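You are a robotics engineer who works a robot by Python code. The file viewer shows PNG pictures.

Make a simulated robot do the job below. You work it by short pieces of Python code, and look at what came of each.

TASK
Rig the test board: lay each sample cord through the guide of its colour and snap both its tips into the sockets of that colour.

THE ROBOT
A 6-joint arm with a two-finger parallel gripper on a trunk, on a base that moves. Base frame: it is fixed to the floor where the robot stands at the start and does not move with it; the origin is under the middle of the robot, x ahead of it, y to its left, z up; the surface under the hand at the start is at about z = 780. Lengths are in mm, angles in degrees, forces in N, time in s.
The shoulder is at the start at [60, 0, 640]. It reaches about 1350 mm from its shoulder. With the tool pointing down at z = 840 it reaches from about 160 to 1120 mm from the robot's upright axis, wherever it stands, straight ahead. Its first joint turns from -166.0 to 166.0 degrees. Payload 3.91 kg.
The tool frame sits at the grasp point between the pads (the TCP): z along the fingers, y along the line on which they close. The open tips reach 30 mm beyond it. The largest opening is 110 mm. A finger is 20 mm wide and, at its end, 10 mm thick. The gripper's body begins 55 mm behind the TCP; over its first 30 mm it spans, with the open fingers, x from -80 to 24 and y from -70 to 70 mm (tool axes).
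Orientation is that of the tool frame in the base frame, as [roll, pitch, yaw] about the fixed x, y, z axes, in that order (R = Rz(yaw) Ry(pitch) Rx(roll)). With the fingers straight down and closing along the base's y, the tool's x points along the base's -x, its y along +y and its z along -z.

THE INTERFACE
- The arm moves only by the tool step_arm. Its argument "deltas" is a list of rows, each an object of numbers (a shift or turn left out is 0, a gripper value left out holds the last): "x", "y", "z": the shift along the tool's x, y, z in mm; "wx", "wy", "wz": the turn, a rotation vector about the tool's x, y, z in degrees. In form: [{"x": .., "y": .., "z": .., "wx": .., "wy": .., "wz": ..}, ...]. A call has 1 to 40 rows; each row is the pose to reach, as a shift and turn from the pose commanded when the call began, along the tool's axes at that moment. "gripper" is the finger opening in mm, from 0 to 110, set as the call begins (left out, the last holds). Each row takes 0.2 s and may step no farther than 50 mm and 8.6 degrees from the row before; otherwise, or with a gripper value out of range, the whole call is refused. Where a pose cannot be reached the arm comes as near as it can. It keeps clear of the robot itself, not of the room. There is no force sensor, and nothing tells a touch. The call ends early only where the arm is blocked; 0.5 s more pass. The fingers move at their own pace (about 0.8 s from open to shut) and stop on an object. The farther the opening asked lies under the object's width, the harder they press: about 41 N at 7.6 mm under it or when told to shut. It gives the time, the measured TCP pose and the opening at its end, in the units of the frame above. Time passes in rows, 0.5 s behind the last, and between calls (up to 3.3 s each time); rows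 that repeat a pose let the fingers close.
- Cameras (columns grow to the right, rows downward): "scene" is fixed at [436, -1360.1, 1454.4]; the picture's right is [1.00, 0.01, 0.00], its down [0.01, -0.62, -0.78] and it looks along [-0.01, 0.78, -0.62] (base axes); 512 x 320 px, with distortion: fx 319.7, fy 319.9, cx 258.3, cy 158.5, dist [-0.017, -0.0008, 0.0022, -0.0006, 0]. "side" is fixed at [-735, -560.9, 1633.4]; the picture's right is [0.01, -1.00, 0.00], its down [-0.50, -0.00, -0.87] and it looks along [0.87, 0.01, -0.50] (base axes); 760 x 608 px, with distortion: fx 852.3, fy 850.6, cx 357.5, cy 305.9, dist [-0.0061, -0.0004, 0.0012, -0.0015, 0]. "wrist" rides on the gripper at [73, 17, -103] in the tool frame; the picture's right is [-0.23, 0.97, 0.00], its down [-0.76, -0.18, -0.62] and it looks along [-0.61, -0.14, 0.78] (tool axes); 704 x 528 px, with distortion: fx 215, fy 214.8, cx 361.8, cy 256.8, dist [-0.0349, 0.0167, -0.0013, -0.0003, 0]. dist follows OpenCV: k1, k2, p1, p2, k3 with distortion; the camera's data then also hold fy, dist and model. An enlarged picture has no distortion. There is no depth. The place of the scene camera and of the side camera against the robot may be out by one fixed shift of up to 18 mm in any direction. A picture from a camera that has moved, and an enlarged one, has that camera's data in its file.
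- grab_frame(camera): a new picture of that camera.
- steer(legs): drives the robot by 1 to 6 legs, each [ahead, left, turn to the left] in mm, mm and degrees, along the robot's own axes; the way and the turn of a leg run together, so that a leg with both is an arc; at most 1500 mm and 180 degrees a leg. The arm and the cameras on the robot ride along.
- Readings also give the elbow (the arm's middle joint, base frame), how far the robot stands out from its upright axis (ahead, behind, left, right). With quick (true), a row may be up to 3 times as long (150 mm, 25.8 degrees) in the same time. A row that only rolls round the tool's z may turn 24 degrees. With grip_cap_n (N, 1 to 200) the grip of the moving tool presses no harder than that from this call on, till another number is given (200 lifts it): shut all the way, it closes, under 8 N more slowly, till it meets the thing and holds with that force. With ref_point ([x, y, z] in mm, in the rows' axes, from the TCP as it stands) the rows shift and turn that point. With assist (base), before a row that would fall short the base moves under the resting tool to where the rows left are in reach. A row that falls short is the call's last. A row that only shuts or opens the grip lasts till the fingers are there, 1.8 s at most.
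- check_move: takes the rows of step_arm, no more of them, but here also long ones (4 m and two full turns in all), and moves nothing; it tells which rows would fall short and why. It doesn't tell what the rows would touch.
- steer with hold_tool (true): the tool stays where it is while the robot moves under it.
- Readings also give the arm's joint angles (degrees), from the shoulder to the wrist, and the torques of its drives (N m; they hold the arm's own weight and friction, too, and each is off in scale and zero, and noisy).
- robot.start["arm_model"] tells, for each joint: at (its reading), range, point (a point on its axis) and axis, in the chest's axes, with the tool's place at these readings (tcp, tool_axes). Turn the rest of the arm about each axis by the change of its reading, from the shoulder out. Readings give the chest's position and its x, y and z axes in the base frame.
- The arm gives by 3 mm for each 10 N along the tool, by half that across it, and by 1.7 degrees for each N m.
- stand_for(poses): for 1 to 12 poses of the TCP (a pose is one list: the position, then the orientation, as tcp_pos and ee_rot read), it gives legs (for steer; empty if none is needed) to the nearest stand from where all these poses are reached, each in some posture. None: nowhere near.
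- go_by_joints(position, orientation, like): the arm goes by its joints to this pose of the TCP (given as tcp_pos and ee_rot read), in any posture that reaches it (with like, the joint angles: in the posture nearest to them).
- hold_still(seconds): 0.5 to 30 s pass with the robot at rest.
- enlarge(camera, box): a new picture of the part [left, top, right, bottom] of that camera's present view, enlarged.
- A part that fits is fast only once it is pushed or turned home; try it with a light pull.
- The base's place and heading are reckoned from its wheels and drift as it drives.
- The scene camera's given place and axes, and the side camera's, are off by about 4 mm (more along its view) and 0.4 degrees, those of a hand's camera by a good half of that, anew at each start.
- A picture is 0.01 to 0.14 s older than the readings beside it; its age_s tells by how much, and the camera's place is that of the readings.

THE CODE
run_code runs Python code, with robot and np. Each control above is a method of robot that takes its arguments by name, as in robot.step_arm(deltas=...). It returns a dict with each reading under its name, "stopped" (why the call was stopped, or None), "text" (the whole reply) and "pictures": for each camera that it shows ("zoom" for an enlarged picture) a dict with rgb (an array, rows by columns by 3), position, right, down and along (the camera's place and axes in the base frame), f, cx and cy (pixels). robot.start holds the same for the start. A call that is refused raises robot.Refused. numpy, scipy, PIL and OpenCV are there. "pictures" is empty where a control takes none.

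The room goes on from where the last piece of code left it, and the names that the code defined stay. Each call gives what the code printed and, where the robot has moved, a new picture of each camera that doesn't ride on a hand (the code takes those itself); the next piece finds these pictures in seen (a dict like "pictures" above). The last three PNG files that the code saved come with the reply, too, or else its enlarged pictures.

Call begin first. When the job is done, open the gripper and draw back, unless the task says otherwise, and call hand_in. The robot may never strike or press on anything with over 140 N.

Request:
begin()

```text
The code runs in /workdir/runs/start0.
time: 0.0
tcp_pos: [549.9, -372.8, 1110.6]
ee_rot: [180.0, 0.0, -180.0]
finger_gap: 110.0
joint angles: [37.4, 2.2, 0.0, 83.6, 0.1, 94.1, -37.4]
joint torques: [0.22, -26.24, 0.01, -20.24, 0.22, -0.33, 0.21]
elbow: [117.8, -38.1, 1231.1]
robot x, y, heading: [1.8, 2.6, -0.2]
stands out: [671.0, 305.0, 305.0, 443.0]
chest position: [60.2, 0.6, 639.3]
chest axes: [[1.0, 0.0, -0.0027], [0.0, 1.0, 0.0014], [0.0027, -0.0014, 1.0]]
at 0 s; pictures: scene, side
```

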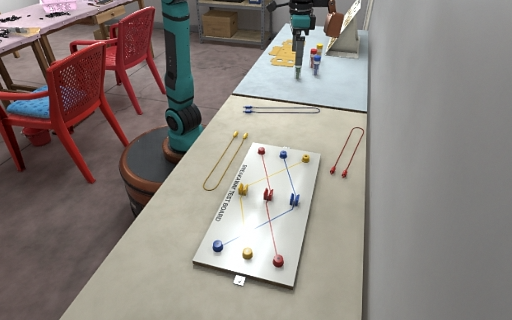

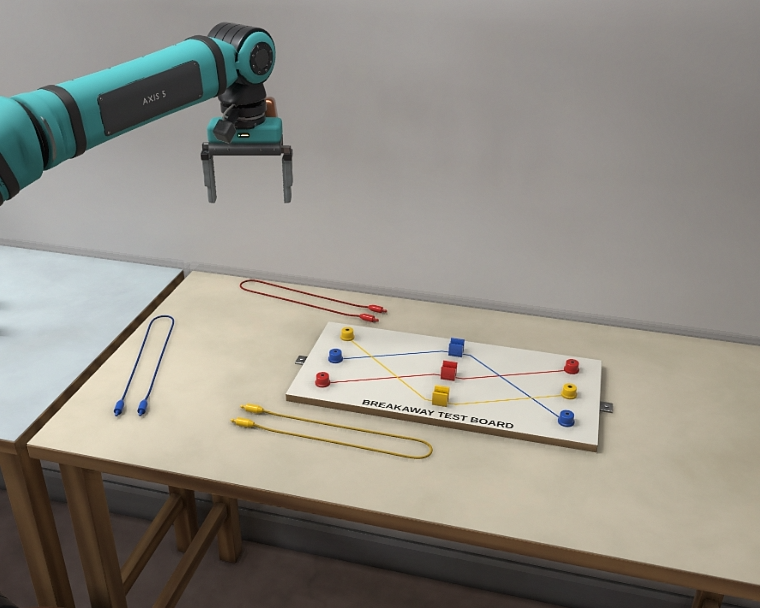

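```python
import cv2, json
from PIL import Image
print(robot.start.keys())
print(robot.start['arm_model'])
print(robot.start['text'])
r=robot.grab_frame(camera='wrist')
print(r.keys()); p=r['pictures']['wrist']; print({k:v for k,v in p.items() if k!='rgb'})
Image.fromarray(p['rgb']).save('w.png')
r=robot.enlarge(camera='side',box=[280,300,460,444]); Image.fromarray(r['pictures']['zoom']['rgb']).save('z1.png')
print({k:v for k,v in r['pictures']['zoom'].items() if k!='rgb'})
r=robot.enlarge(camera='side',box=[440,320,620,464]); Image.fromarray(r['pictures']['zoom']['rgb']).save('z2.png')
```

```text
dict_keys(['stopped', 'text', 'time', 'tcp_pos', 'ee_rot', 'finger_gap', 'joint angles', 'joint torques', 'elbow', 'robot x, y, heading', 'stands out', 'chest position', 'chest axes', 'pictures', 'arm_model'])
{'at': [37.45, 2.17, 0.0, 83.56, 0.07, 94.07, -37.43], 'range': [[-164.0, 164.0], [-84.0, 118.0], [0.0, 0.0], [2.0, 147.0], [-164.0, 164.0], [-115.0, 115.0], [-172.0, 172.0]], 'point': [[-1.3, 0.7, -149.3], [-1.8, 0.9, 0.7], [3.1, -3.0, 178.4], [51.2, -40.1, 591.5], [186.9, -144.1, 651.2], [481.4, -369.7, 680.0], [481.8, -369.8, 610.0]], 'axis': [[0.0027, -0.0014, -1.0], [0.608, 0.7939, 0.0006], [0.0, 0.0, 0.0], [0.608, 0.7939, 0.0006], [0.7915, -0.6063, 0.0775], [0.608, 0.794, 0.0018], [0.0063, -0.0025, -1.0]], 'slides': [False, False, False, False, False, False, False], 'tcp': [482.7, -370.2, 475.0], 'tool_axes': [[-1.0, 0.0003, -0.0063], [0.0003, 1.0, -0.0025], [0.0063, -0.0025, -1.0]]}
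time: 0.0
tcp_pos: [549.9, -372.8, 1110.6]
ee_rot: [180.0, 0.0, -180.0]
finger_gap: 110.0
joint angles: [37.4, 2.2, 0.0, 83.6, 0.1, 94.1, -37.4]
joint torques: [0.22, -26.24, 0.01, -20.24, 0.22, -0.33, 0.21]
elbow: [117.8, -38.1, 1231.1]
robot x, y, heading: [1.8, 2.6, -0.2]
stands out: [671.0, 305.0, 305.0, 443.0]
chest position: [60.2, 0.6, 639.3]
chest axes: [[1.0, 0.0, -0.0027], [0.0, 1.0, 0.0014], [0.0027, -0.0014, 1.0]]
dict_keys(['stopped', 'text', 'taken', 'pictures'])
{'position': array([ 475.3, -355.9, 1210.9]), 'right': array([2.272e-01, 9.739e-01, 8.000e-04]), 'down': array([ 0.7623, -0.1784,  0.6222]), 'along': array([ 0.6061, -0.1407, -0.7828]), 'f': 215.0, 'cx': 361.8, 'cy': 256.8, 'fy': 214.8, 'dist': array([-0.0349,  0.0167, -0.0013, -0.0003,  0.    ]), 'model': 'radial', 'age_s': 0.038}
{'position': array([-735. , -560.9, 1633.4]), 'right': array([ 0.0078, -1.    ,  0.    ]), 'down': array([-0.5   , -0.0039, -0.866 ]), 'along': array([ 0.866 ,  0.0068, -0.5   ]), 'f': 3584.5, 'cx': 327.1, 'cy': 24.8, 'age_s': 0.089}
at 0 s; pictures: w.png, z1.png, z2.png
```

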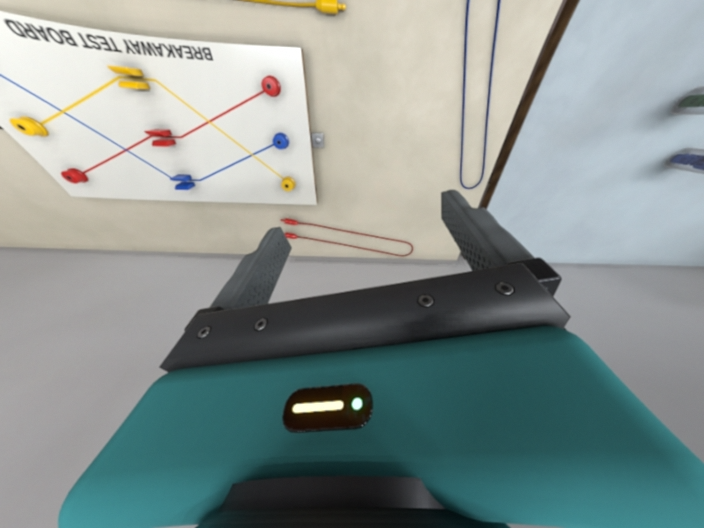

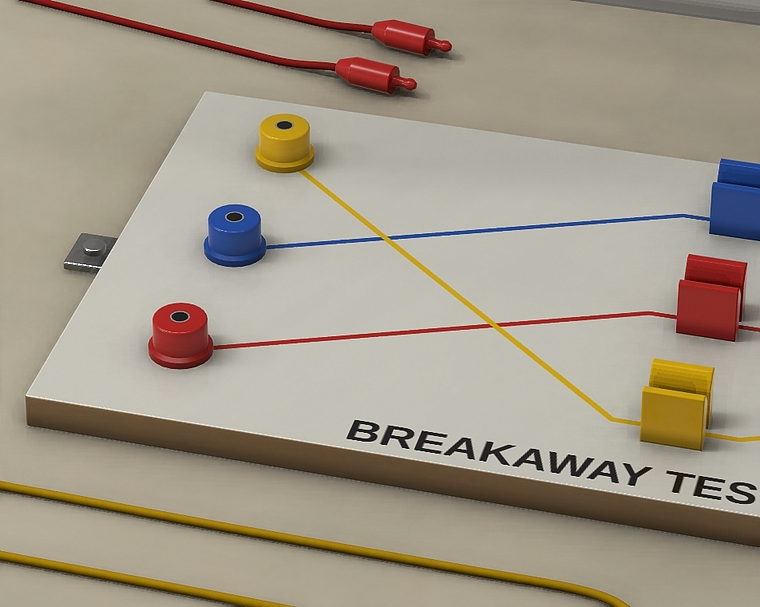

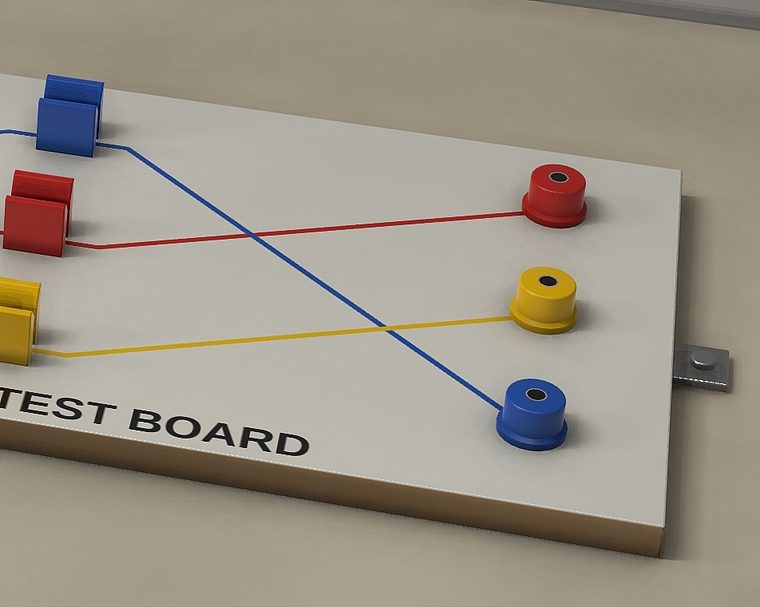

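```python
def save(p,name): Image.fromarray(p['rgb']).save(name)
def zoom(cam,box,name=None):
    r=robot.enlarge(camera=cam,box=[int(b) for b in box]); p=r['pictures']['zoom']
    if name: save(p,name)
    return p
Z={}
Z['s_guides']=zoom('side',[390,322,516,423],'z1.png')
Z['c_guides']=zoom('scene',[228,168,313,221],'z2.png')
Z['s_yel']=zoom('side',[190,370,316,471],'z3.png')
for k in Z: print(k,Z[k]['rgb'].shape,Z[k]['f'])
```

```text
s_guides (607, 760, 3) 5108.2
c_guides (320, 512, 3) 1925.3
s_yel (607, 760, 3) 5108.2
at 0 s; pictures: z1.png, z2.png, z3.png
```

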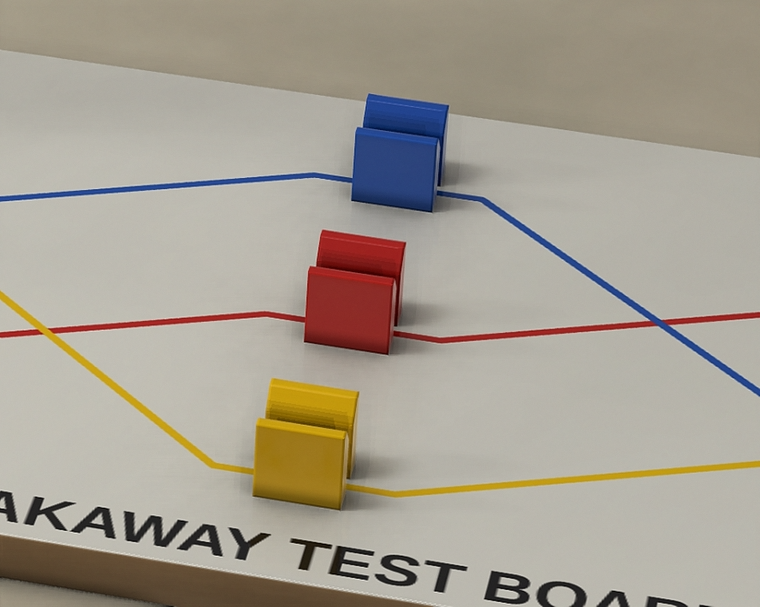

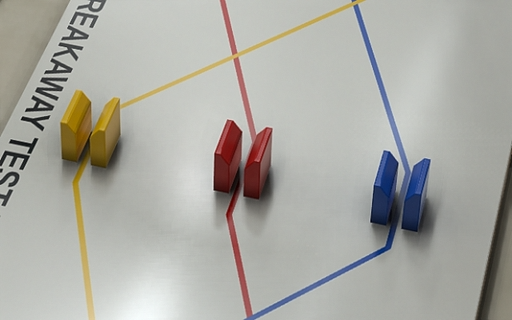

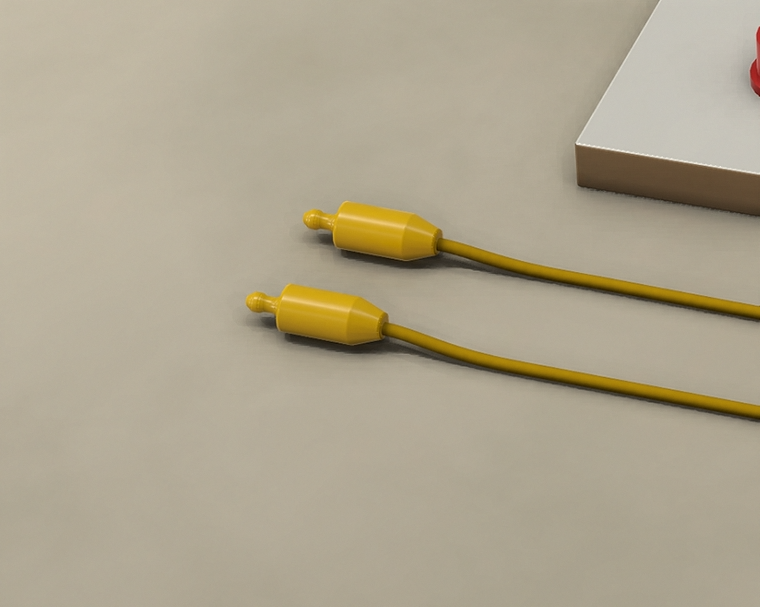

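```python
from scipy.spatial.transform import Rotation as Rot
from scipy.optimize import least_squares
np.set_printoptions(precision=2,suppress=True,linewidth=150)
def camR(p):
    M=np.array([p['right'],p['down'],p['along']],float).T
    u,s,vt=np.linalg.svd(M); return u@vt
def Kd(p):
    K=np.array([[p['f'],0,p['cx']],[0,p.get('fy',p['f']),p['cy']],[0,0,1.]])
    d=np.array(p.get('dist',np.zeros(5)),float)
    return K,d
def ray(p,uv):
    K,d=Kd(p)
    n=cv2.undistortPointsIter(np.array([[uv]],float),K,d,None,None,(3,50,1e-9))[0,0]
    v=camR(p)@np.array([n[0],n[1],1.]); return np.array(p['position'],float),v/np.linalg.norm(v)
def proj(p,X):
    X=np.atleast_2d(np.array(X,float)); K,d=Kd(p)
    Xc=(X-np.array(p['position']))@camR(p)
    uv,_=cv2.projectPoints(Xc,np.zeros(3),np.zeros(3),K,d)
    return uv[:,0,:].squeeze()
def onz(p,uv,z):
    o,v=ray(p,uv); return o+v*(z-o[2])/v[2]
def tri(obs):
    A=np.zeros((3,3));b=np.zeros(3);rs=[ray(p,uv) for p,uv in obs]
    for o,v in rs:
        M=np.eye(3)-np.outer(v,v);A+=M;b+=M@o
    X=np.linalg.solve(A,b)
    return X,np.array([np.linalg.norm(np.cross(X-o,v)) for o,v in rs])
S0=robot.start['pictures']; print(S0.keys())
sc,sd=S0['scene'],S0['side']
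pts={'rL':((261.5,149),(322.5,375)),'bL':((283.5,152.5),(335.3,351.2)),'yL':((306,156.5),(347.3,329.5)),
'bR':((217.5,243),(567,413.5)),'yR':((247.5,250.5),(569.7,386.5)),'rR':((278.5,258),(572.3,362)),
'c0':((252.5,142),(286,394)),'c1':((321,153),(328.5,321.7)),'c2':((294.5,285.5),(601.3,360)),'c3':((193,262),(597.3,444.5)),
'yp1':((245.5,135),(254,408.5)),'yp2':((235,134),(244.5,422)),'rp1':((333,171),(369,317.5)),'rp2':((345,173),(377,309)),'bp1':((248,106.5),(120,407)),'bp2':((248,110.5),(142.5,406))}
for k,(a,b) in pts.items(): print(k,*tri([(sc,a),(sd,b)]))
```

```text
dict_keys(['scene', 'wrist', 'side'])
rL [ 440.95 -496.52  813.76] [6.56 6.56]
bL [ 513.81 -515.6   814.1 ] [6.46 6.46]
yL [ 586.39 -535.35  813.81] [6.78 6.78]
bR [ 335.53 -883.87  818.62] [4.42 4.42]
yR [ 408.56 -903.55  818.09] [4.82 4.82]
rR [ 480.82 -923.02  817.98] [4.92 4.92]
c0 [ 408.62 -436.79  798.64] [5.64 5.64]
c1 [ 641.95 -497.87  798.22] [5.3 5.3]
c2 [ 513.78 -982.33  801.52] [3.86 3.86]
c3 [ 281.77 -922.79  799.9 ] [5.92 5.92]
yp1 [ 380.68 -385.66  791.45] [3.82 3.82]
yp2 [ 342.34 -376.01  791.3 ] [5.91 5.91]
rp1 [ 671.67 -575.8   787.97] [7.52 7.52]
rp2 [ 705.96 -590.3   789.52] [5.03 5.03]
bp1 [ 382.73 -167.15  789.61] [5.73 5.73]
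bp2 [ 383.99 -203.76  791.18] [5.47 5.47]
at 0 s; pictures: none, as the robot has not moved
```

```python
AM=robot.start['arm_model']
CH_p=np.array(robot.start['chest position']); CH_R=np.array(robot.start['chest axes']).T
def rpy2R(e): return Rot.from_euler('xyz',e,degrees=True).as_matrix()
def R2rpy(R): return Rot.from_matrix(R).as_euler('xyz',degrees=True)
def ortho(M):
    u,s,vt=np.linalg.svd(M); return u@vt
JI=[0,1,3,4,5,6]
def fk(q,allp=False):
    R=np.eye(3);t=np.zeros(3);P=[]
    for i in JI:
        ax=np.array(AM['axis'][i]);ax=ax/np.linalg.norm(ax);pt=np.array(AM['point'][i])
        P.append(CH_p+CH_R@(R@pt+t))
        Ri=Rot.from_rotvec(ax*np.radians(q[i]-AM['at'][i])).as_matrix()
        t=R@(pt-Ri@pt)+t;R=R@Ri
    p=CH_p+CH_R@(R@np.array(AM['tcp'])+t);Rt=ortho(CH_R@R@np.array(AM['tool_axes']).T)
    return (p,Rt,P) if allp else (p,Rt)
def ik(p,R,q0):
    q=np.array(q0,float)
    def f(x):
        q[JI]=x;pp,RR=fk(q);return np.r_[pp-p,300*Rot.from_matrix(RR@R.T).as_rotvec()]
    s=least_squares(f,q[JI].copy());q[JI]=s.x
    return q.copy(),np.linalg.norm(s.fun)
LIM=np.array(AM['range'])
def margin(q): return min(min(q[i]-LIM[i,0],LIM[i,1]-q[i]) for i in JI)
class St: pass
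st=St(); st.p=np.array(robot.start['tcp_pos'],float); st.R=rpy2R(robot.start['ee_rot']); st.r=robot.start
def meas(): return np.array(st.r['tcp_pos'],float),rpy2R(st.r['ee_rot'])
def show(r=None):
    r=r or st.r
    print('t',r['time'],'tcp',r['tcp_pos'],'rot',r['ee_rot'],'gap',r['finger_gap'],'q',r['joint angles'],'stop',r['stopped'])
def rows_for(poses):
    rows=[]
    for p,R in poses:
        d=st.R.T@(p-st.p);w=np.degrees(Rot.from_matrix(st.R.T@R).as_rotvec())
        rows.append(dict(x=float(d[0]),y=float(d[1]),z=float(d[2]),wx=float(w[0]),wy=float(w[1]),wz=float(w[2])))
    return rows
def interp(p0,R0,p1,R1,step=30,ang=6,ref=None):
    ref=np.zeros(3) if ref is None else np.array(ref,float)
    w=Rot.from_matrix(R0.T@R1).as_rotvec()
    a0=p0+R0@ref;a1=p1+R1@ref
    n=int(max(1,np.ceil(np.linalg.norm(a1-a0)/step),np.ceil(np.degrees(np.linalg.norm(w))/ang)))
    out=[]
    for i in range(1,n+1):
        R=R0@Rot.from_rotvec(w*i/n).as_matrix();out.append((a0+(a1-a0)*i/n-R@ref,R))
    return out
def run(poses,quiet=False,**kw):
    for k in range(0,len(poses),40):
        ch=poses[k:k+40]
        r=robot.step_arm(deltas=rows_for(ch),**kw); st.r=r
        st.p,st.R=ch[-1][0].copy(),ch[-1][1].copy()
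        if r['stopped']:
            print('STOPPED',r['text']); st.p,st.R=meas(); break
    if not quiet: show()
    return r
def move(p=None,R=None,step=30,ang=6,ref=None,rep=0,**kw):
    p=st.p.copy() if p is None else np.array(p,float);R=st.R.copy() if R is None else R
    ps=interp(st.p,st.R,p,R,step,ang,ref); ps+= [ps[-1]]*rep
    return run(ps,**kw)
def toolR(yaw,tilt):
    # yaw: heading of tool +x (camera side) ; tilt>0: +x side raised (fingers point toward heading)
    h=np.array([np.cos(np.radians(yaw)),np.sin(np.radians(yaw)),0]);t=np.radians(tilt);up=np.array([0,0,1.])
    z=-up*np.cos(t)+h*np.sin(t);x=h*np.cos(t)+up*np.sin(t)
    return np.array([x,np.cross(z,x),z]).T
def wrist(name=None):
    p=robot.grab_frame(camera='wrist')['pictures']['wrist']
    if name: save(p,name)
    return p
print(toolR(180,0),st.R, fk(st.r['joint angles']))
for uv in [(232,95),(62,318),(367,113),(362,318)]: print(onz(sc,uv,785))
Z['grip']=zoom('side',[150,60,350,220],'z1.png')
Z['grip2']=zoom('scene',[240,0,376,85],'z2.png')
```

```text
[[-1.  0. -0.]
 [ 0.  1.  0.]
 [ 0.  0. -1.]] [[-1. -0. -0.]
 [-0.  1.  0.]
 [ 0.  0. -1.]] (array([ 544.62, -369.79, 1111.78]), array([[-1., -0.,  0.],
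       [-0.,  1.,  0.],
       [-0.,  0., -1.]]))
[304.94 -66.29 785.  ]
[   25.03 -1055.1    785.  ]
[ 870.56 -216.62  785.  ]
[  647.92 -1047.86   785.  ]
at 0 s; pictures: z1.png, z2.png
```

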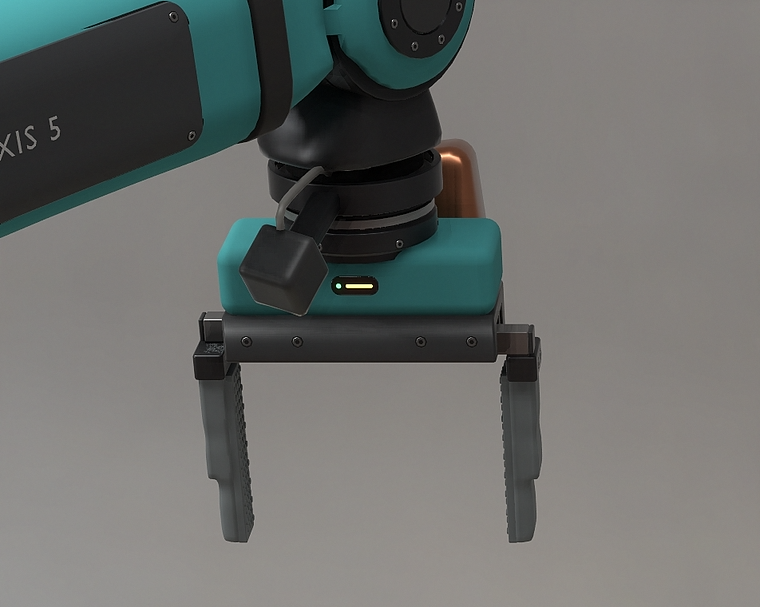

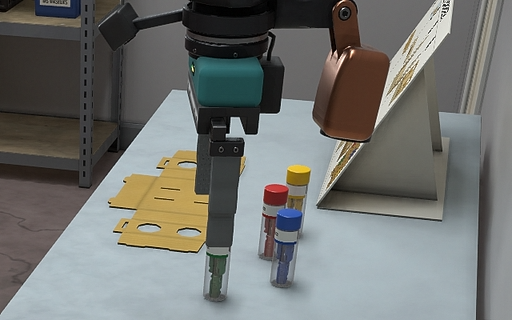

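```python
move([520,-500,1110],toolR(90,0),gripper=20)
p=zoom('side',[200,60,420,236],'z1.png'); Z['prof']=p
pm,Rm=meas()
for nm,v in dict(tcp=[0,0,0],tip=[0,0,30],cam=[73,17,-103],c=[-80,0,-55]).items(): print(nm,proj(p,pm+Rm@np.array(v)))
print(p['f'])
w=wrist('w.png')
```

```text
t 4.4 tcp [517.6, -499.0, 1110.3] rot [-180.0, -0.1, 90.2] gap 19.5 q [47.6, 8.5, 0.0, 75.9, 0.1, 95.5, 42.2] stop None
tcp [429.28 470.12]
tip [430.41 530.07]
cam [263.75 240.95]
c [604.47 357.25]
2924.2
at 4 s; pictures: scene, side, z1.png, w.png
```

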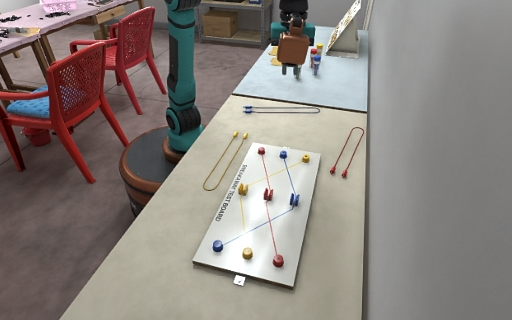

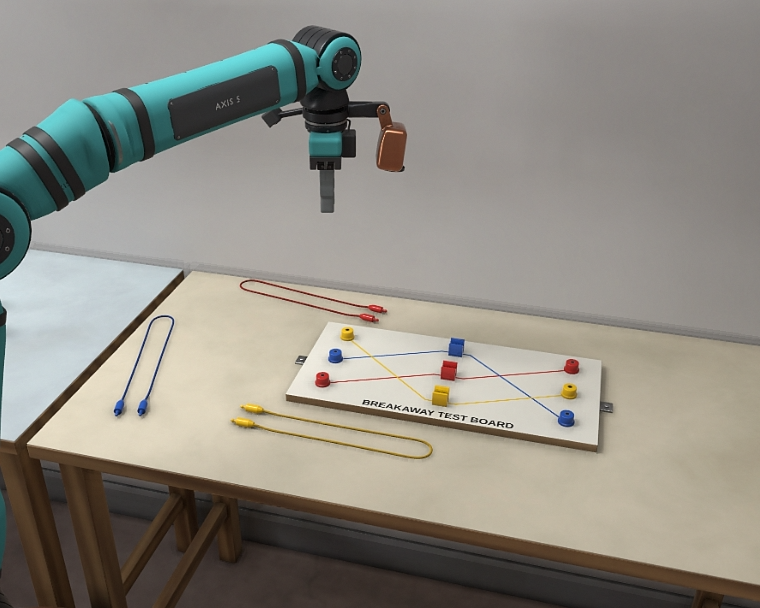

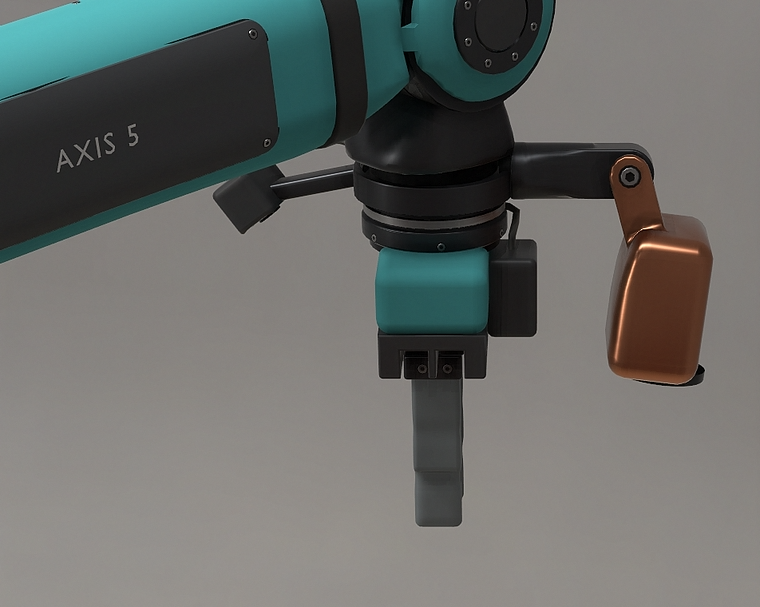

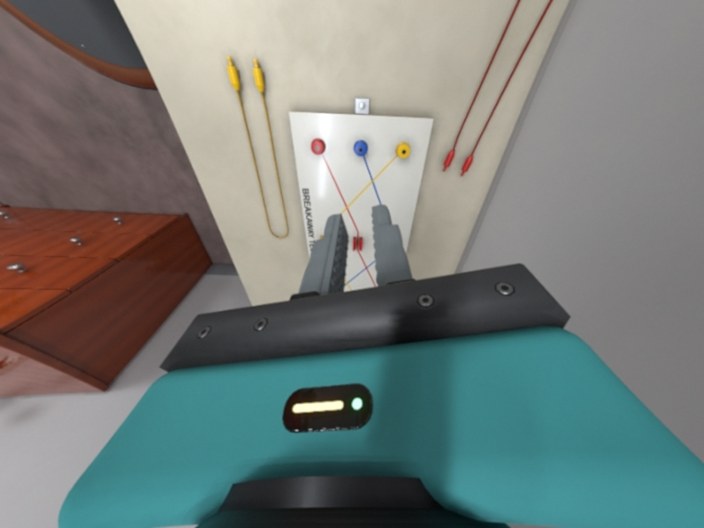

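```python
VIEWS=[]
def view(name=None):
    p=wrist(name); p['tp'],p['tR']=meas(); return p
def wzoom(X,half=58,name=None,base=None):
    b=base or view()
    uv=proj(b,X); hw=half; hh=half*0.75
    cx=np.clip(uv[0],hw,704-hw); cy=np.clip(uv[1],hh,528-hh)
    p=zoom('wrist',[cx-hw,cy-hh,cx+hw,cy+hh],name); p['tp'],p['tR']=meas(); return p
def czoom(cam,X,half=None,name=None):
    b=S0[cam]; H,W=b['rgb'].shape[:2]; hw=half or W/12; hh=hw*H/W
    uv=proj(b,X); cx=np.clip(uv[0],hw,W-hw); cy=np.clip(uv[1],hh,H-hh)
    return zoom(cam,[round(cx-hw),round(cy-hh),round(cx+hw),round(cy+hh)],name)
move([485,-620,930],toolR(75,0),gripper=110)
b=view('w.png')
g=wzoom([461,-710,810],70,'z1.png',b)
g2=wzoom([514,-515,814],60,'z2.png',b)
print(b['position'],g['position'],g['along'],b['along'],g['f'],g['cx'],g['cy'])
```

```text
t 6.5 tcp [481.5, -620.9, 930.9] rot [-179.9, -0.2, 75.2] gap 110.1 q [55.9, 15.2, 0.0, 85.9, 0.1, 78.9, 48.9] stop None
[ 517.1 -555.1 1033.8] [ 517.1 -555.1 1033.8] [-0.29 -0.55 -0.78] [-0.29 -0.55 -0.78] 1066.1 265.5 308.5
at 6 s; pictures: scene, side, w.png, z1.png, z2.png
```

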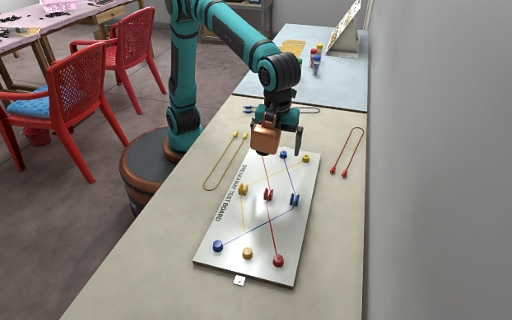

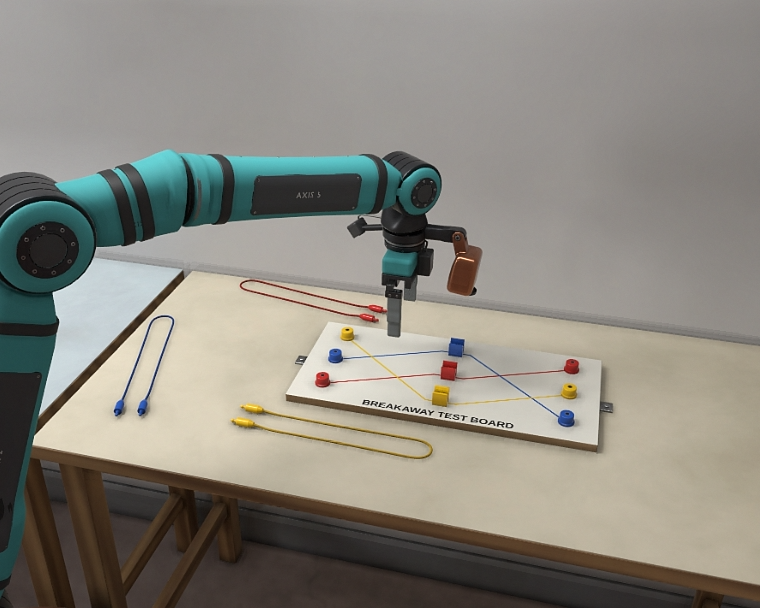

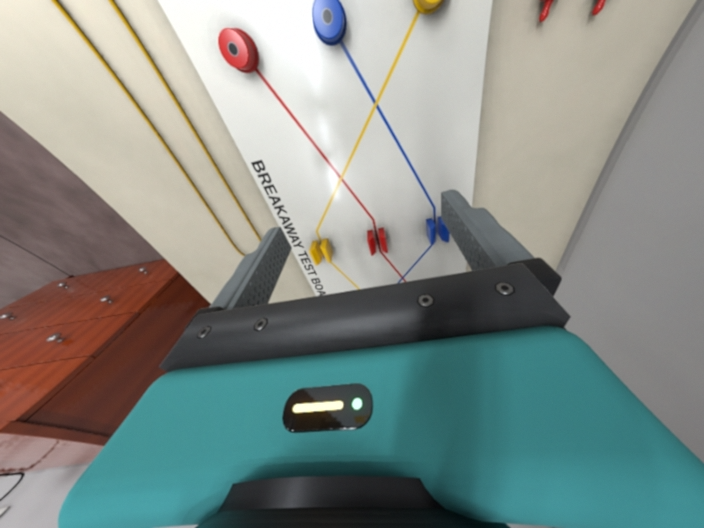

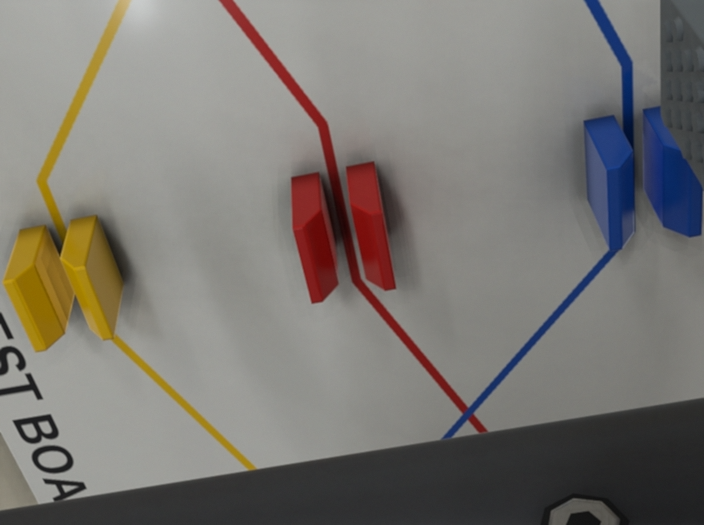

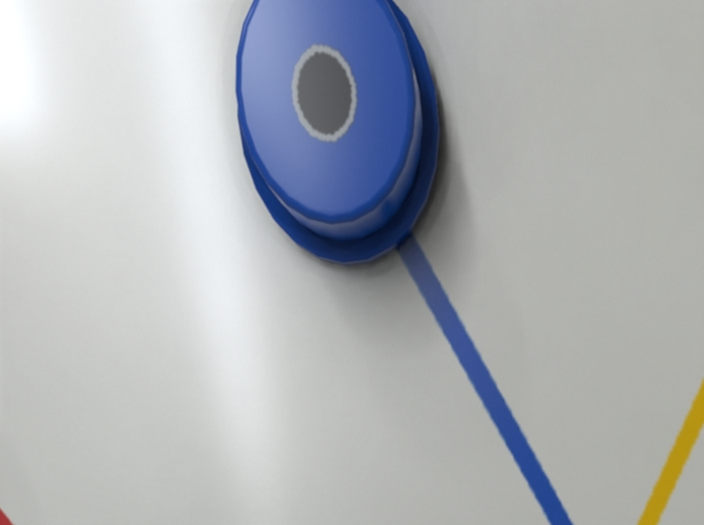

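```python
SOCK={'rL':[441,-496.5,812],'bL':[514,-515.6,812],'yL':[586.4,-535.4,812],'bR':[335.5,-884,812],'yR':[408.6,-903.5,812],'rR':[481,-923,812]}
SOCK={k:np.array(v,float) for k,v in SOCK.items()}
def colmask(rgb,c):
    hsv=cv2.cvtColor(cv2.GaussianBlur(rgb,(0,0),1),cv2.COLOR_RGB2HSV);h,s,v=[hsv[...,i].astype(int) for i in range(3)]
    if c=='r': return ((h<10)|(h>168))&(s>100)&(v>30)
    if c=='b': return (h>100)&(h<125)&(s>100)&(v>25)
    if c=='y': return (h>17)&(h<32)&(s>130)&(v>50)
def find_hole(p,c):
    m=colmask(p['rgb'],c).astype(np.uint8)
    cs,hier=cv2.findContours(m,cv2.RETR_CCOMP,cv2.CHAIN_APPROX_NONE)
    best=None
    for cn,h in zip(cs,hier[0] if hier is not None else []):
        if h[3]<0 or len(cn)<25: continue
        e=cv2.fitEllipse(cn);A=cv2.contourArea(cn);Ae=np.pi*e[1][0]*e[1][1]/4
        if abs(A/Ae-1)>0.05: continue
        if best is None or A>best[0]: best=(A,e)
    return best and best[1]
OBS=[]
def visible(b,X):
    Xc=(np.array(X)-b['position'])@camR(b)
    if Xc[2]<20: return False
    uv=proj(b,X); return 25<uv[0]<680 and 20<uv[1]<(330-uv[0]*0.12)
def survey(keys):
    b=view();tiles=[]
    for k in keys:
        if not visible(b,SOCK[k]): continue
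        p=wzoom(SOCK[k],58,None,b);e=find_hole(p,k[0])
        if e: 
            OBS.append((k,{kk:vv for kk,vv in p.items() if kk!='rgb'},np.array(e[0]),e[1]));print(k,np.array(e[0]),np.array(e[1]),onz(p,e[0],SOCK[k][2]))
    return b
for pos,yaw,tilt in [([520,-500,930],75,0),([520,-500,930],165,0),([520,-480,930],120,-20),([520,-500,930],255,0),([500,-560,900],255,-25),([520,-515,900],200,-35)]:
    R=toolR(yaw,tilt); q,e=ik(np.array(pos,float),R,st.r['joint angles']); print(q,e,margin(q))
    move(pos,R); b=survey(['rL','bL','yL'])
save(b,'w.png')
```

```text
[47.37  9.04  0.   94.5  -0.01 76.46 57.63] 4.39383036793168e-12 38.53876464447376
t 8.0 tcp [517.7, -498.2, 931.3] rot [-179.9, 0.1, 75.3] gap 110.1 q [47.5, 8.2, 0.0, 95.1, 0.0, 76.5, 57.2] stop None
rL [332.57 223.98] [38.42 47.01] [ 442.22 -486.99  812.  ]
bL [329.26 225.96] [45.37 45.92] [ 513.97 -506.47  812.  ]
yL [334.39 216.7 ] [43.38 53.07] [ 585.96 -526.02  812.  ]
[ 47.37   9.03   0.    94.51  -0.01  76.46 -32.37] 1.038085269103688e-09 38.54117358253586
t 11.5 tcp [517.0, -499.5, 929.6] rot [179.9, -0.1, 165.2] gap 110.1 q [47.6, 8.3, 0.0, 95.0, 0.1, 76.7, -32.9] stop None
rL [395.02 249.05] [59.04 74.48] [ 441.81 -490.83  812.  ]
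bL [379.87 249.86] [45.77 46.48] [ 513.68 -510.4   812.  ]
yL [373.01 252.65] [32.76 39.32] [ 585.5  -529.95  812.  ]
[ 44.6    1.41   0.   104.85  -6.4   54.57  18.23] 3.136121444725269e-13 42.151764935938544
t 13.8 tcp [518.2, -479.5, 930.9] rot [-179.9, 19.8, 119.8] gap 110.1 q [44.8, 0.7, 0.0, 105.3, -6.2, 54.9, 18.1] stop None
rL [356.06 213.16] [50.89 71.17] [ 441.96 -488.6   812.  ]
bL [364.11 230.47] [43.27 47.9 ] [ 513.95 -508.08  812.  ]
yL [368.82 238.42] [31.35 42.37] [ 585.96 -527.48  812.  ]
[  47.38    9.03    0.     94.51   -0.01   76.46 -122.38] 8.170540843411515e-11 38.53992435626951
t 18.9 tcp [517.9, -499.3, 931.8] rot [179.6, 0.1, -104.9] gap 110.1 q [47.5, 8.3, 0.0, 95.0, 0.0, 76.8, -122.7] stop None
rL [346.82 317.28] [47.62 59.45] [ 444.3 -489.5  812. ]
bL [362.35 309.54] [47.36 49.48] [ 516.   -509.12  812.  ]
yL [375.66 306.84] [40.86 50.53] [ 587.66 -528.69  812.  ]
[  57.     18.29    0.     87.31   18.31   91.65 -134.27] 3.8773130586142646e-13 23.354842790095006
t 20.5 tcp [498.1, -558.8, 901.5] rot [180.0, 25.1, -105.0] gap 110.1 q [57.2, 17.4, 0.0, 88.1, 18.3, 91.7, -134.5] stop None
bL [356.18 285.99] [34.4  47.95] [ 516.09 -511.39  812.  ]
yL [376.07 283.68] [29.81 48.2 ] [ 587.32 -530.45  812.  ]
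[ 57.77   8.22   0.   102.71  37.83  66.05 -92.68] 3.249498546819884e-13 44.29127430326653
t 23.0 tcp [518.9, -514.3, 900.2] rot [179.7, 35.0, -160.1] gap 110.1 q [58.0, 7.6, 0.0, 103.2, 37.8, 66.3, -92.8] stop None
bL [398.45 259.47] [57.99 67.07] [ 512.64 -510.46  812.  ]
yL [389.14 254.52] [29.47 48.45] [ 583.77 -529.77  812.  ]
at 23 s; pictures: scene, side, w.png
```

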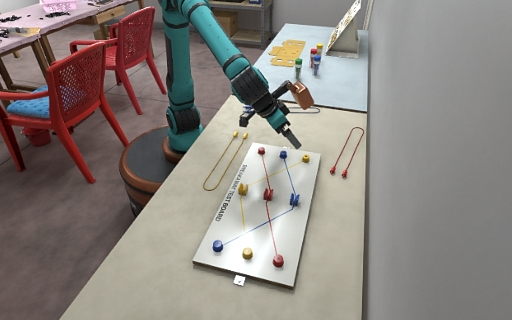

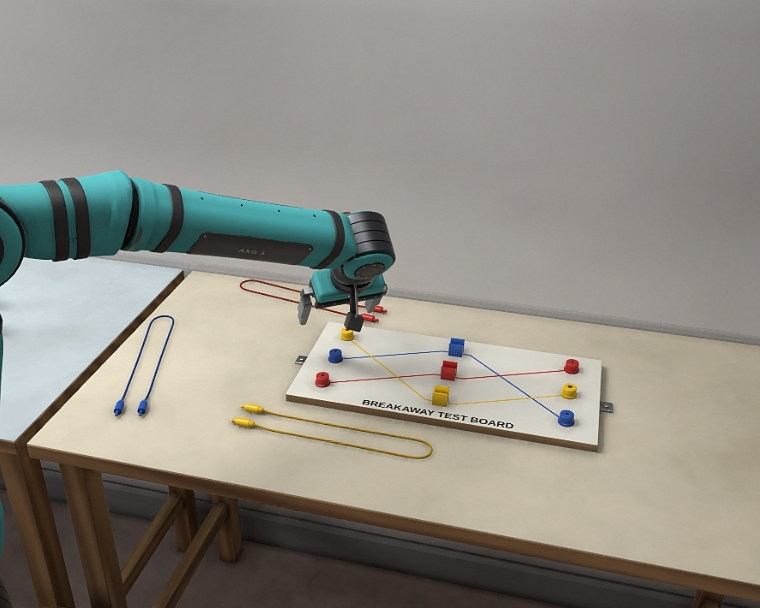

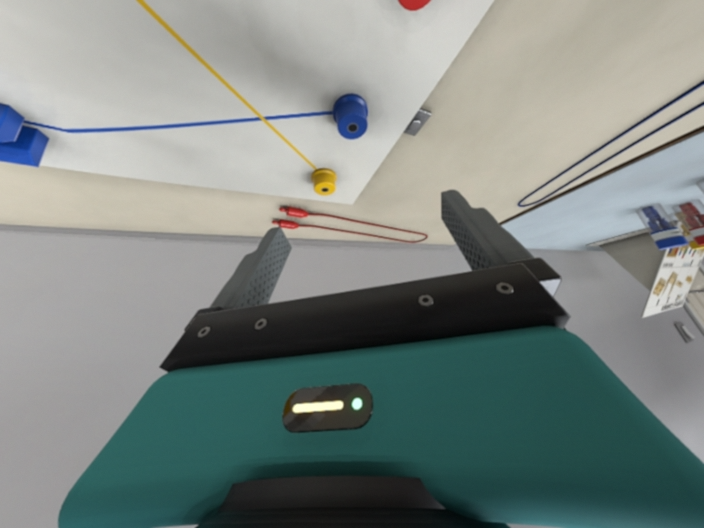

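```python
cmds=[([520,-500,930],75,0),([520,-500,930],165,0),([520,-480,930],120,-20),([520,-500,930],255,0),([500,-560,900],255,-25),([520,-515,900],200,-35)]
idx=[0,0,0,1,1,1,2,2,2,3,3,3,4,4,5,5]
for o,i in zip(OBS,idx): o[1]['cp']=np.array(cmds[i][0],float);o[1]['cR']=toolR(*cmds[i][1:])
# nominal hand-eye
Ts=[(o[1]['tR'].T@(o[1]['position']-o[1]['tp']),o[1]['tR'].T@camR(o[1])) for o in OBS]
HE_t0=np.mean([t for t,R in Ts],0);HE_R0=ortho(np.mean([R for t,R in Ts],0));print(HE_t0,HE_R0)
def recam(p,he,src='c'):
    t=HE_t0+he[:3];R=HE_R0@Rot.from_rotvec(np.radians(he[3:6])).as_matrix()
    P,Rt=(p['cp'],p['cR']) if src=='c' else (p['tp'],p['tR'])
    q=dict(p);q['position']=P+Rt@t;M=Rt@R;q['right'],q['down'],q['along']=M[:,0],M[:,1],M[:,2];return q
def BA(src,keys,obs=None):
    obs=[o for o in (obs or OBS) if o[0] in keys]
    def f(x):
        r=[]
        for k,p,uv,_ in obs:
            X=x[6+3*keys.index(k):9+3*keys.index(k)];o,v=ray(recam(p,x[:6],src),uv);d=X-o;r+=list(d-v*(d@v))
        return np.r_[r,x[:3]/3*0.3,x[3:6]/0.3*0.3]
    s=least_squares(f,np.r_[np.zeros(6),np.concatenate([SOCK[k] for k in keys])])
    print(src,'he',s.x[:6],'rms',np.sqrt(np.mean(s.fun[:-6]**2)*1.5));print(s.x[6:].reshape(-1,3));return s
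s=BA('c',['rL','bL','yL']);print(s.fun[:-6].reshape(-1,3));s2=BA('m',['rL','bL','yL'])
```

```text
[  72.96   16.6  -102.01] [[-0.23 -0.76 -0.61]
 [ 0.97 -0.18 -0.14]
 [ 0.   -0.62  0.78]]
c he [ 0.3   1.3  -2.24  0.03  0.15 -0.09] rms 0.1426851192107547
[[ 444.31 -489.44  809.98]
 [ 517.13 -509.23  809.71]
 [ 590.18 -528.96  809.96]]
[[-0.1  -0.23  0.11]
 [ 0.09 -0.06  0.  ]
 [ 0.08  0.13 -0.04]
 [ 0.18 -0.14  0.01]
 [-0.08  0.05 -0.03]
 [ 0.03  0.2  -0.04]
 [ 0.02  0.28 -0.16]
 [-0.1   0.16 -0.12]
 [-0.18 -0.17  0.03]
 [-0.1   0.09  0.05]
 [-0.18 -0.05 -0.04]
 [-0.11 -0.01 -0.05]
 [ 0.07  0.03  0.06]
 [ 0.17 -0.05  0.11]
 [ 0.2  -0.13  0.14]
 [ 0.01 -0.11  0.  ]]
m he [-0.66  2.25 -2.18 -0.04 -0.02 -0.26] rms 0.3033539687625637
[[ 442.41 -488.44  813.67]
 [ 514.61 -507.96  812.83]
 [ 587.07 -527.36  812.77]]
at 23 s; pictures: none, as the robot has not moved
```

```python
HE=s.x[:6].copy()
for i,k in enumerate(['rL','bL','yL']): SOCK[k]=s.x[6+3*i:9+3*i].copy()
def tag(p):
    p['tp'],p['tR']=meas();p['cp'],p['cR']=st.p.copy(),st.R.copy();return recam(p,HE)
def view(name=None): return tag(wrist(name))
def wzoom(X,half=58,name=None,base=None):
    b=base or view()
    uv=proj(b,X); hw=half; hh=half*0.75
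    cx=np.clip(uv[0],hw,704-hw); cy=np.clip(uv[1],hh,528-hh)
    return tag(zoom('wrist',[round(cx-hw),round(cy-hh),round(cx+hw),round(cy+hh)],name))
U=np.array([0.262,0.965,0]);V=np.array([0.965,-0.262,0]);UP=np.array([0,0,1.])
for k,v in [('bR',-75),('yR',0),('rR',75)]: SOCK[k]=SOCK['bL']-402*U+v*V
move([520,-515,930],toolR(75,0))
move([462,-640,872],toolR(75,-40))
b=view('w.png')
G1=wzoom([464,-703,808],58,'z1.png',b)
G2=wzoom([464,-703,808],110,'z2.png',b)
```

```text
t 27.8 tcp [517.1, -514.2, 930.3] rot [179.9, 0.0, 75.0] gap 110.1 q [48.4, 9.1, 0.0, 94.0, 0.0, 76.5, 56.6] stop None
t 29.7 tcp [461.0, -639.2, 872.5] rot [180.0, 39.7, 74.9] gap 110.1 q [49.8, 10.2, 0.0, 104.0, -43.7, 49.6, 79.9] stop None
at 30 s; pictures: scene, side, w.png, z1.png, z2.png
```

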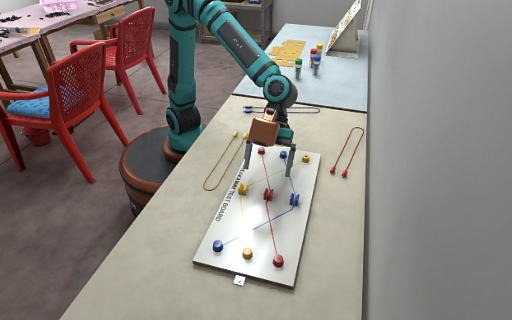

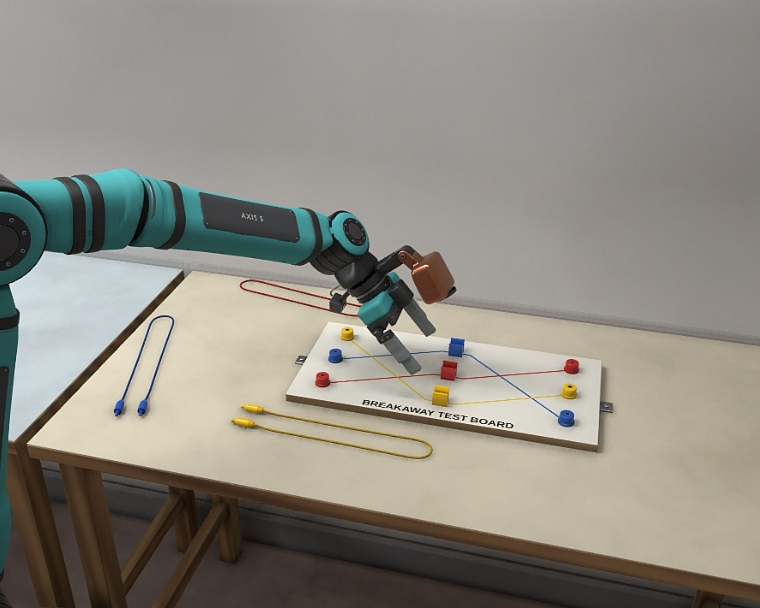

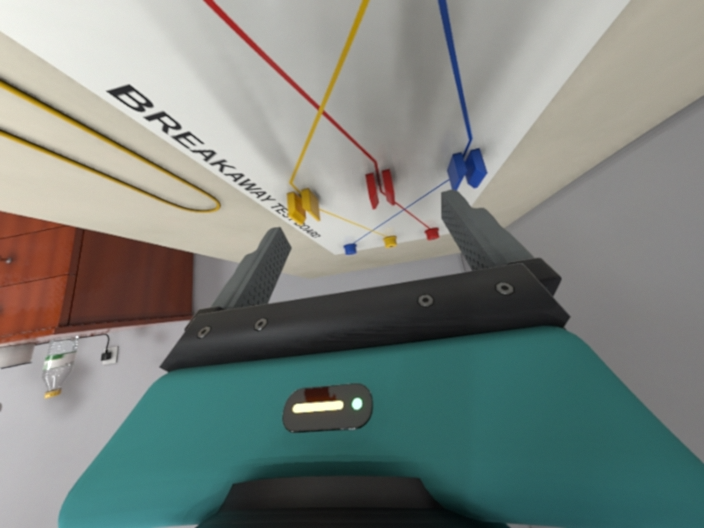

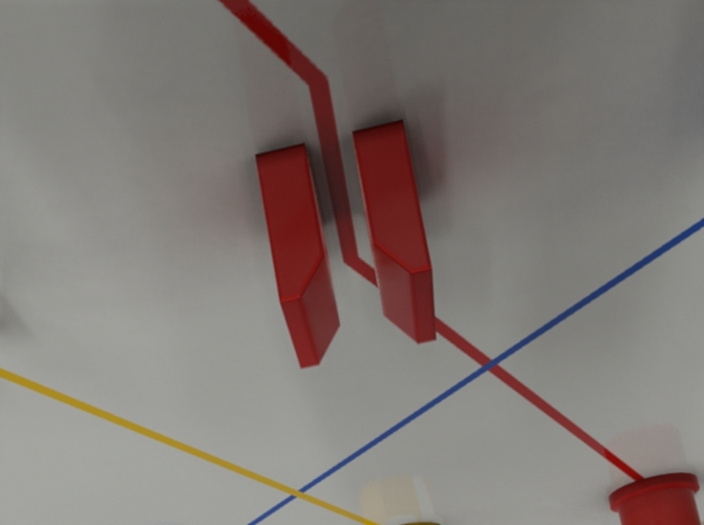

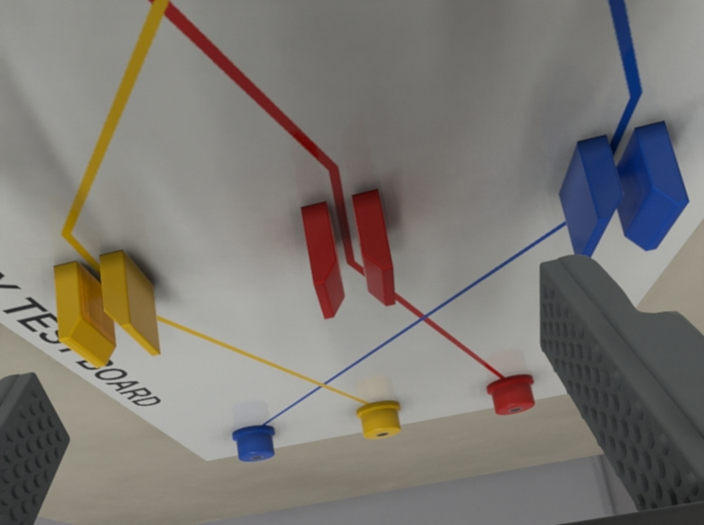

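```python
move([462,-700,900],toolR(75,15))
b=view()
G3=wzoom([464,-703,808],75,'z1.png',b)
for pos,yaw,tilt in [([430,-860,900],75,0),([410,-900,900],165,0),([400,-890,900],210,-15),([415,-890,900],120,-25)]:
    R=toolR(yaw,tilt); q,e=ik(np.array(pos,float),R,st.r['joint angles']); print(q,e,margin(q))
    move(pos,R); b=survey(['bR','yR','rR'])
save(b,'w.png')
keys=['rL','bL','yL','bR','yR','rR']
s=BA('c',keys)
```

```text
t 32.3 tcp [460.7, -697.2, 901.4] rot [179.9, -15.1, 75.2] gap 110.1 q [62.8, 24.9, 0.0, 75.6, 10.1, 90.5, 41.1] stop None
[66.67 36.45  0.   56.75 -0.01 86.81 38.33] 4.7939198006638816e-11 28.193052607841366
t 33.9 tcp [428.5, -859.6, 900.7] rot [179.9, -0.3, 75.1] gap 110.1 q [66.9, 35.3, 0.0, 58.0, 0.2, 86.5, 37.9] stop None
bR [345.86 258.  ] [35.42 46.32] [ 338.44 -875.61  809.71]
yR [345.94 256.49] [41.14 46.25] [ 411.54 -895.49  809.71]
rR [349.17 254.85] [41.42 51.81] [ 484.71 -915.48  809.71]
[ 68.7   40.52   0.    49.67  -0.01  89.82 -53.7 ] 2.6621995850367183e-13 25.18492041610064
t 37.4 tcp [407.5, -899.8, 899.5] rot [-180.0, -0.2, 165.2] gap 110.1 q [68.9, 39.3, 0.0, 51.2, 0.0, 89.3, -54.1] stop None
bR [367.57 247.75] [68.59 87.49] [ 339.09 -875.03  809.71]
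yR [367.07 261.76] [50.69 52.45] [ 412.6  -895.07  809.71]
rR [365.63 267.95] [33.86 42.98] [ 486.14 -915.01  809.71]
[  72.16   39.99    0.     51.34   14.66   91.84 -102.09] 3.817262792261507e-13 23.156628831255162
t 39.4 tcp [398.7, -889.5, 899.9] rot [180.0, 15.2, -150.0] gap 110.1 q [72.4, 38.6, 0.0, 53.1, 14.8, 91.3, -102.5] stop None
bR [362.06 267.36] [70.5 89.7] [ 339.85 -876.36  809.71]
yR [358.19 274.43] [48.65 54.72] [ 413.15 -895.94  809.71]
rR [362.82 275.02] [30.06 44.67] [ 486.36 -915.48  809.71]
[ 69.01  28.98   0.    71.11   4.61  55.27 -10.81] 8.731609453886602e-12 59.728136575745765
t 43.1 tcp [413.5, -888.2, 900.4] rot [179.9, 24.9, 119.8] gap 110.1 q [69.2, 28.0, 0.0, 72.1, 4.8, 55.1, -10.9] stop None
bR [338.02 250.38] [ 65.8  100.56] [ 338.01 -876.77  809.71]
yR [353.9 257.3] [53.01 58.96] [ 411.36 -896.18  809.71]
rR [357.04 260.11] [33.74 50.78] [ 484.76 -915.61  809.71]
c he [-0.71  2.89 -1.49  0.07 -0.26 -0.1 ] rms 0.2903849106300879
[[ 444.82 -489.18  810.42]
 [ 517.15 -509.02  810.08]
 [ 589.78 -528.93  810.26]
 [ 339.71 -875.26  811.27]
 [ 412.12 -895.13  811.07]
 [ 484.49 -914.94  811.01]]
at 43 s; pictures: scene, side, z1.png, w.png
```

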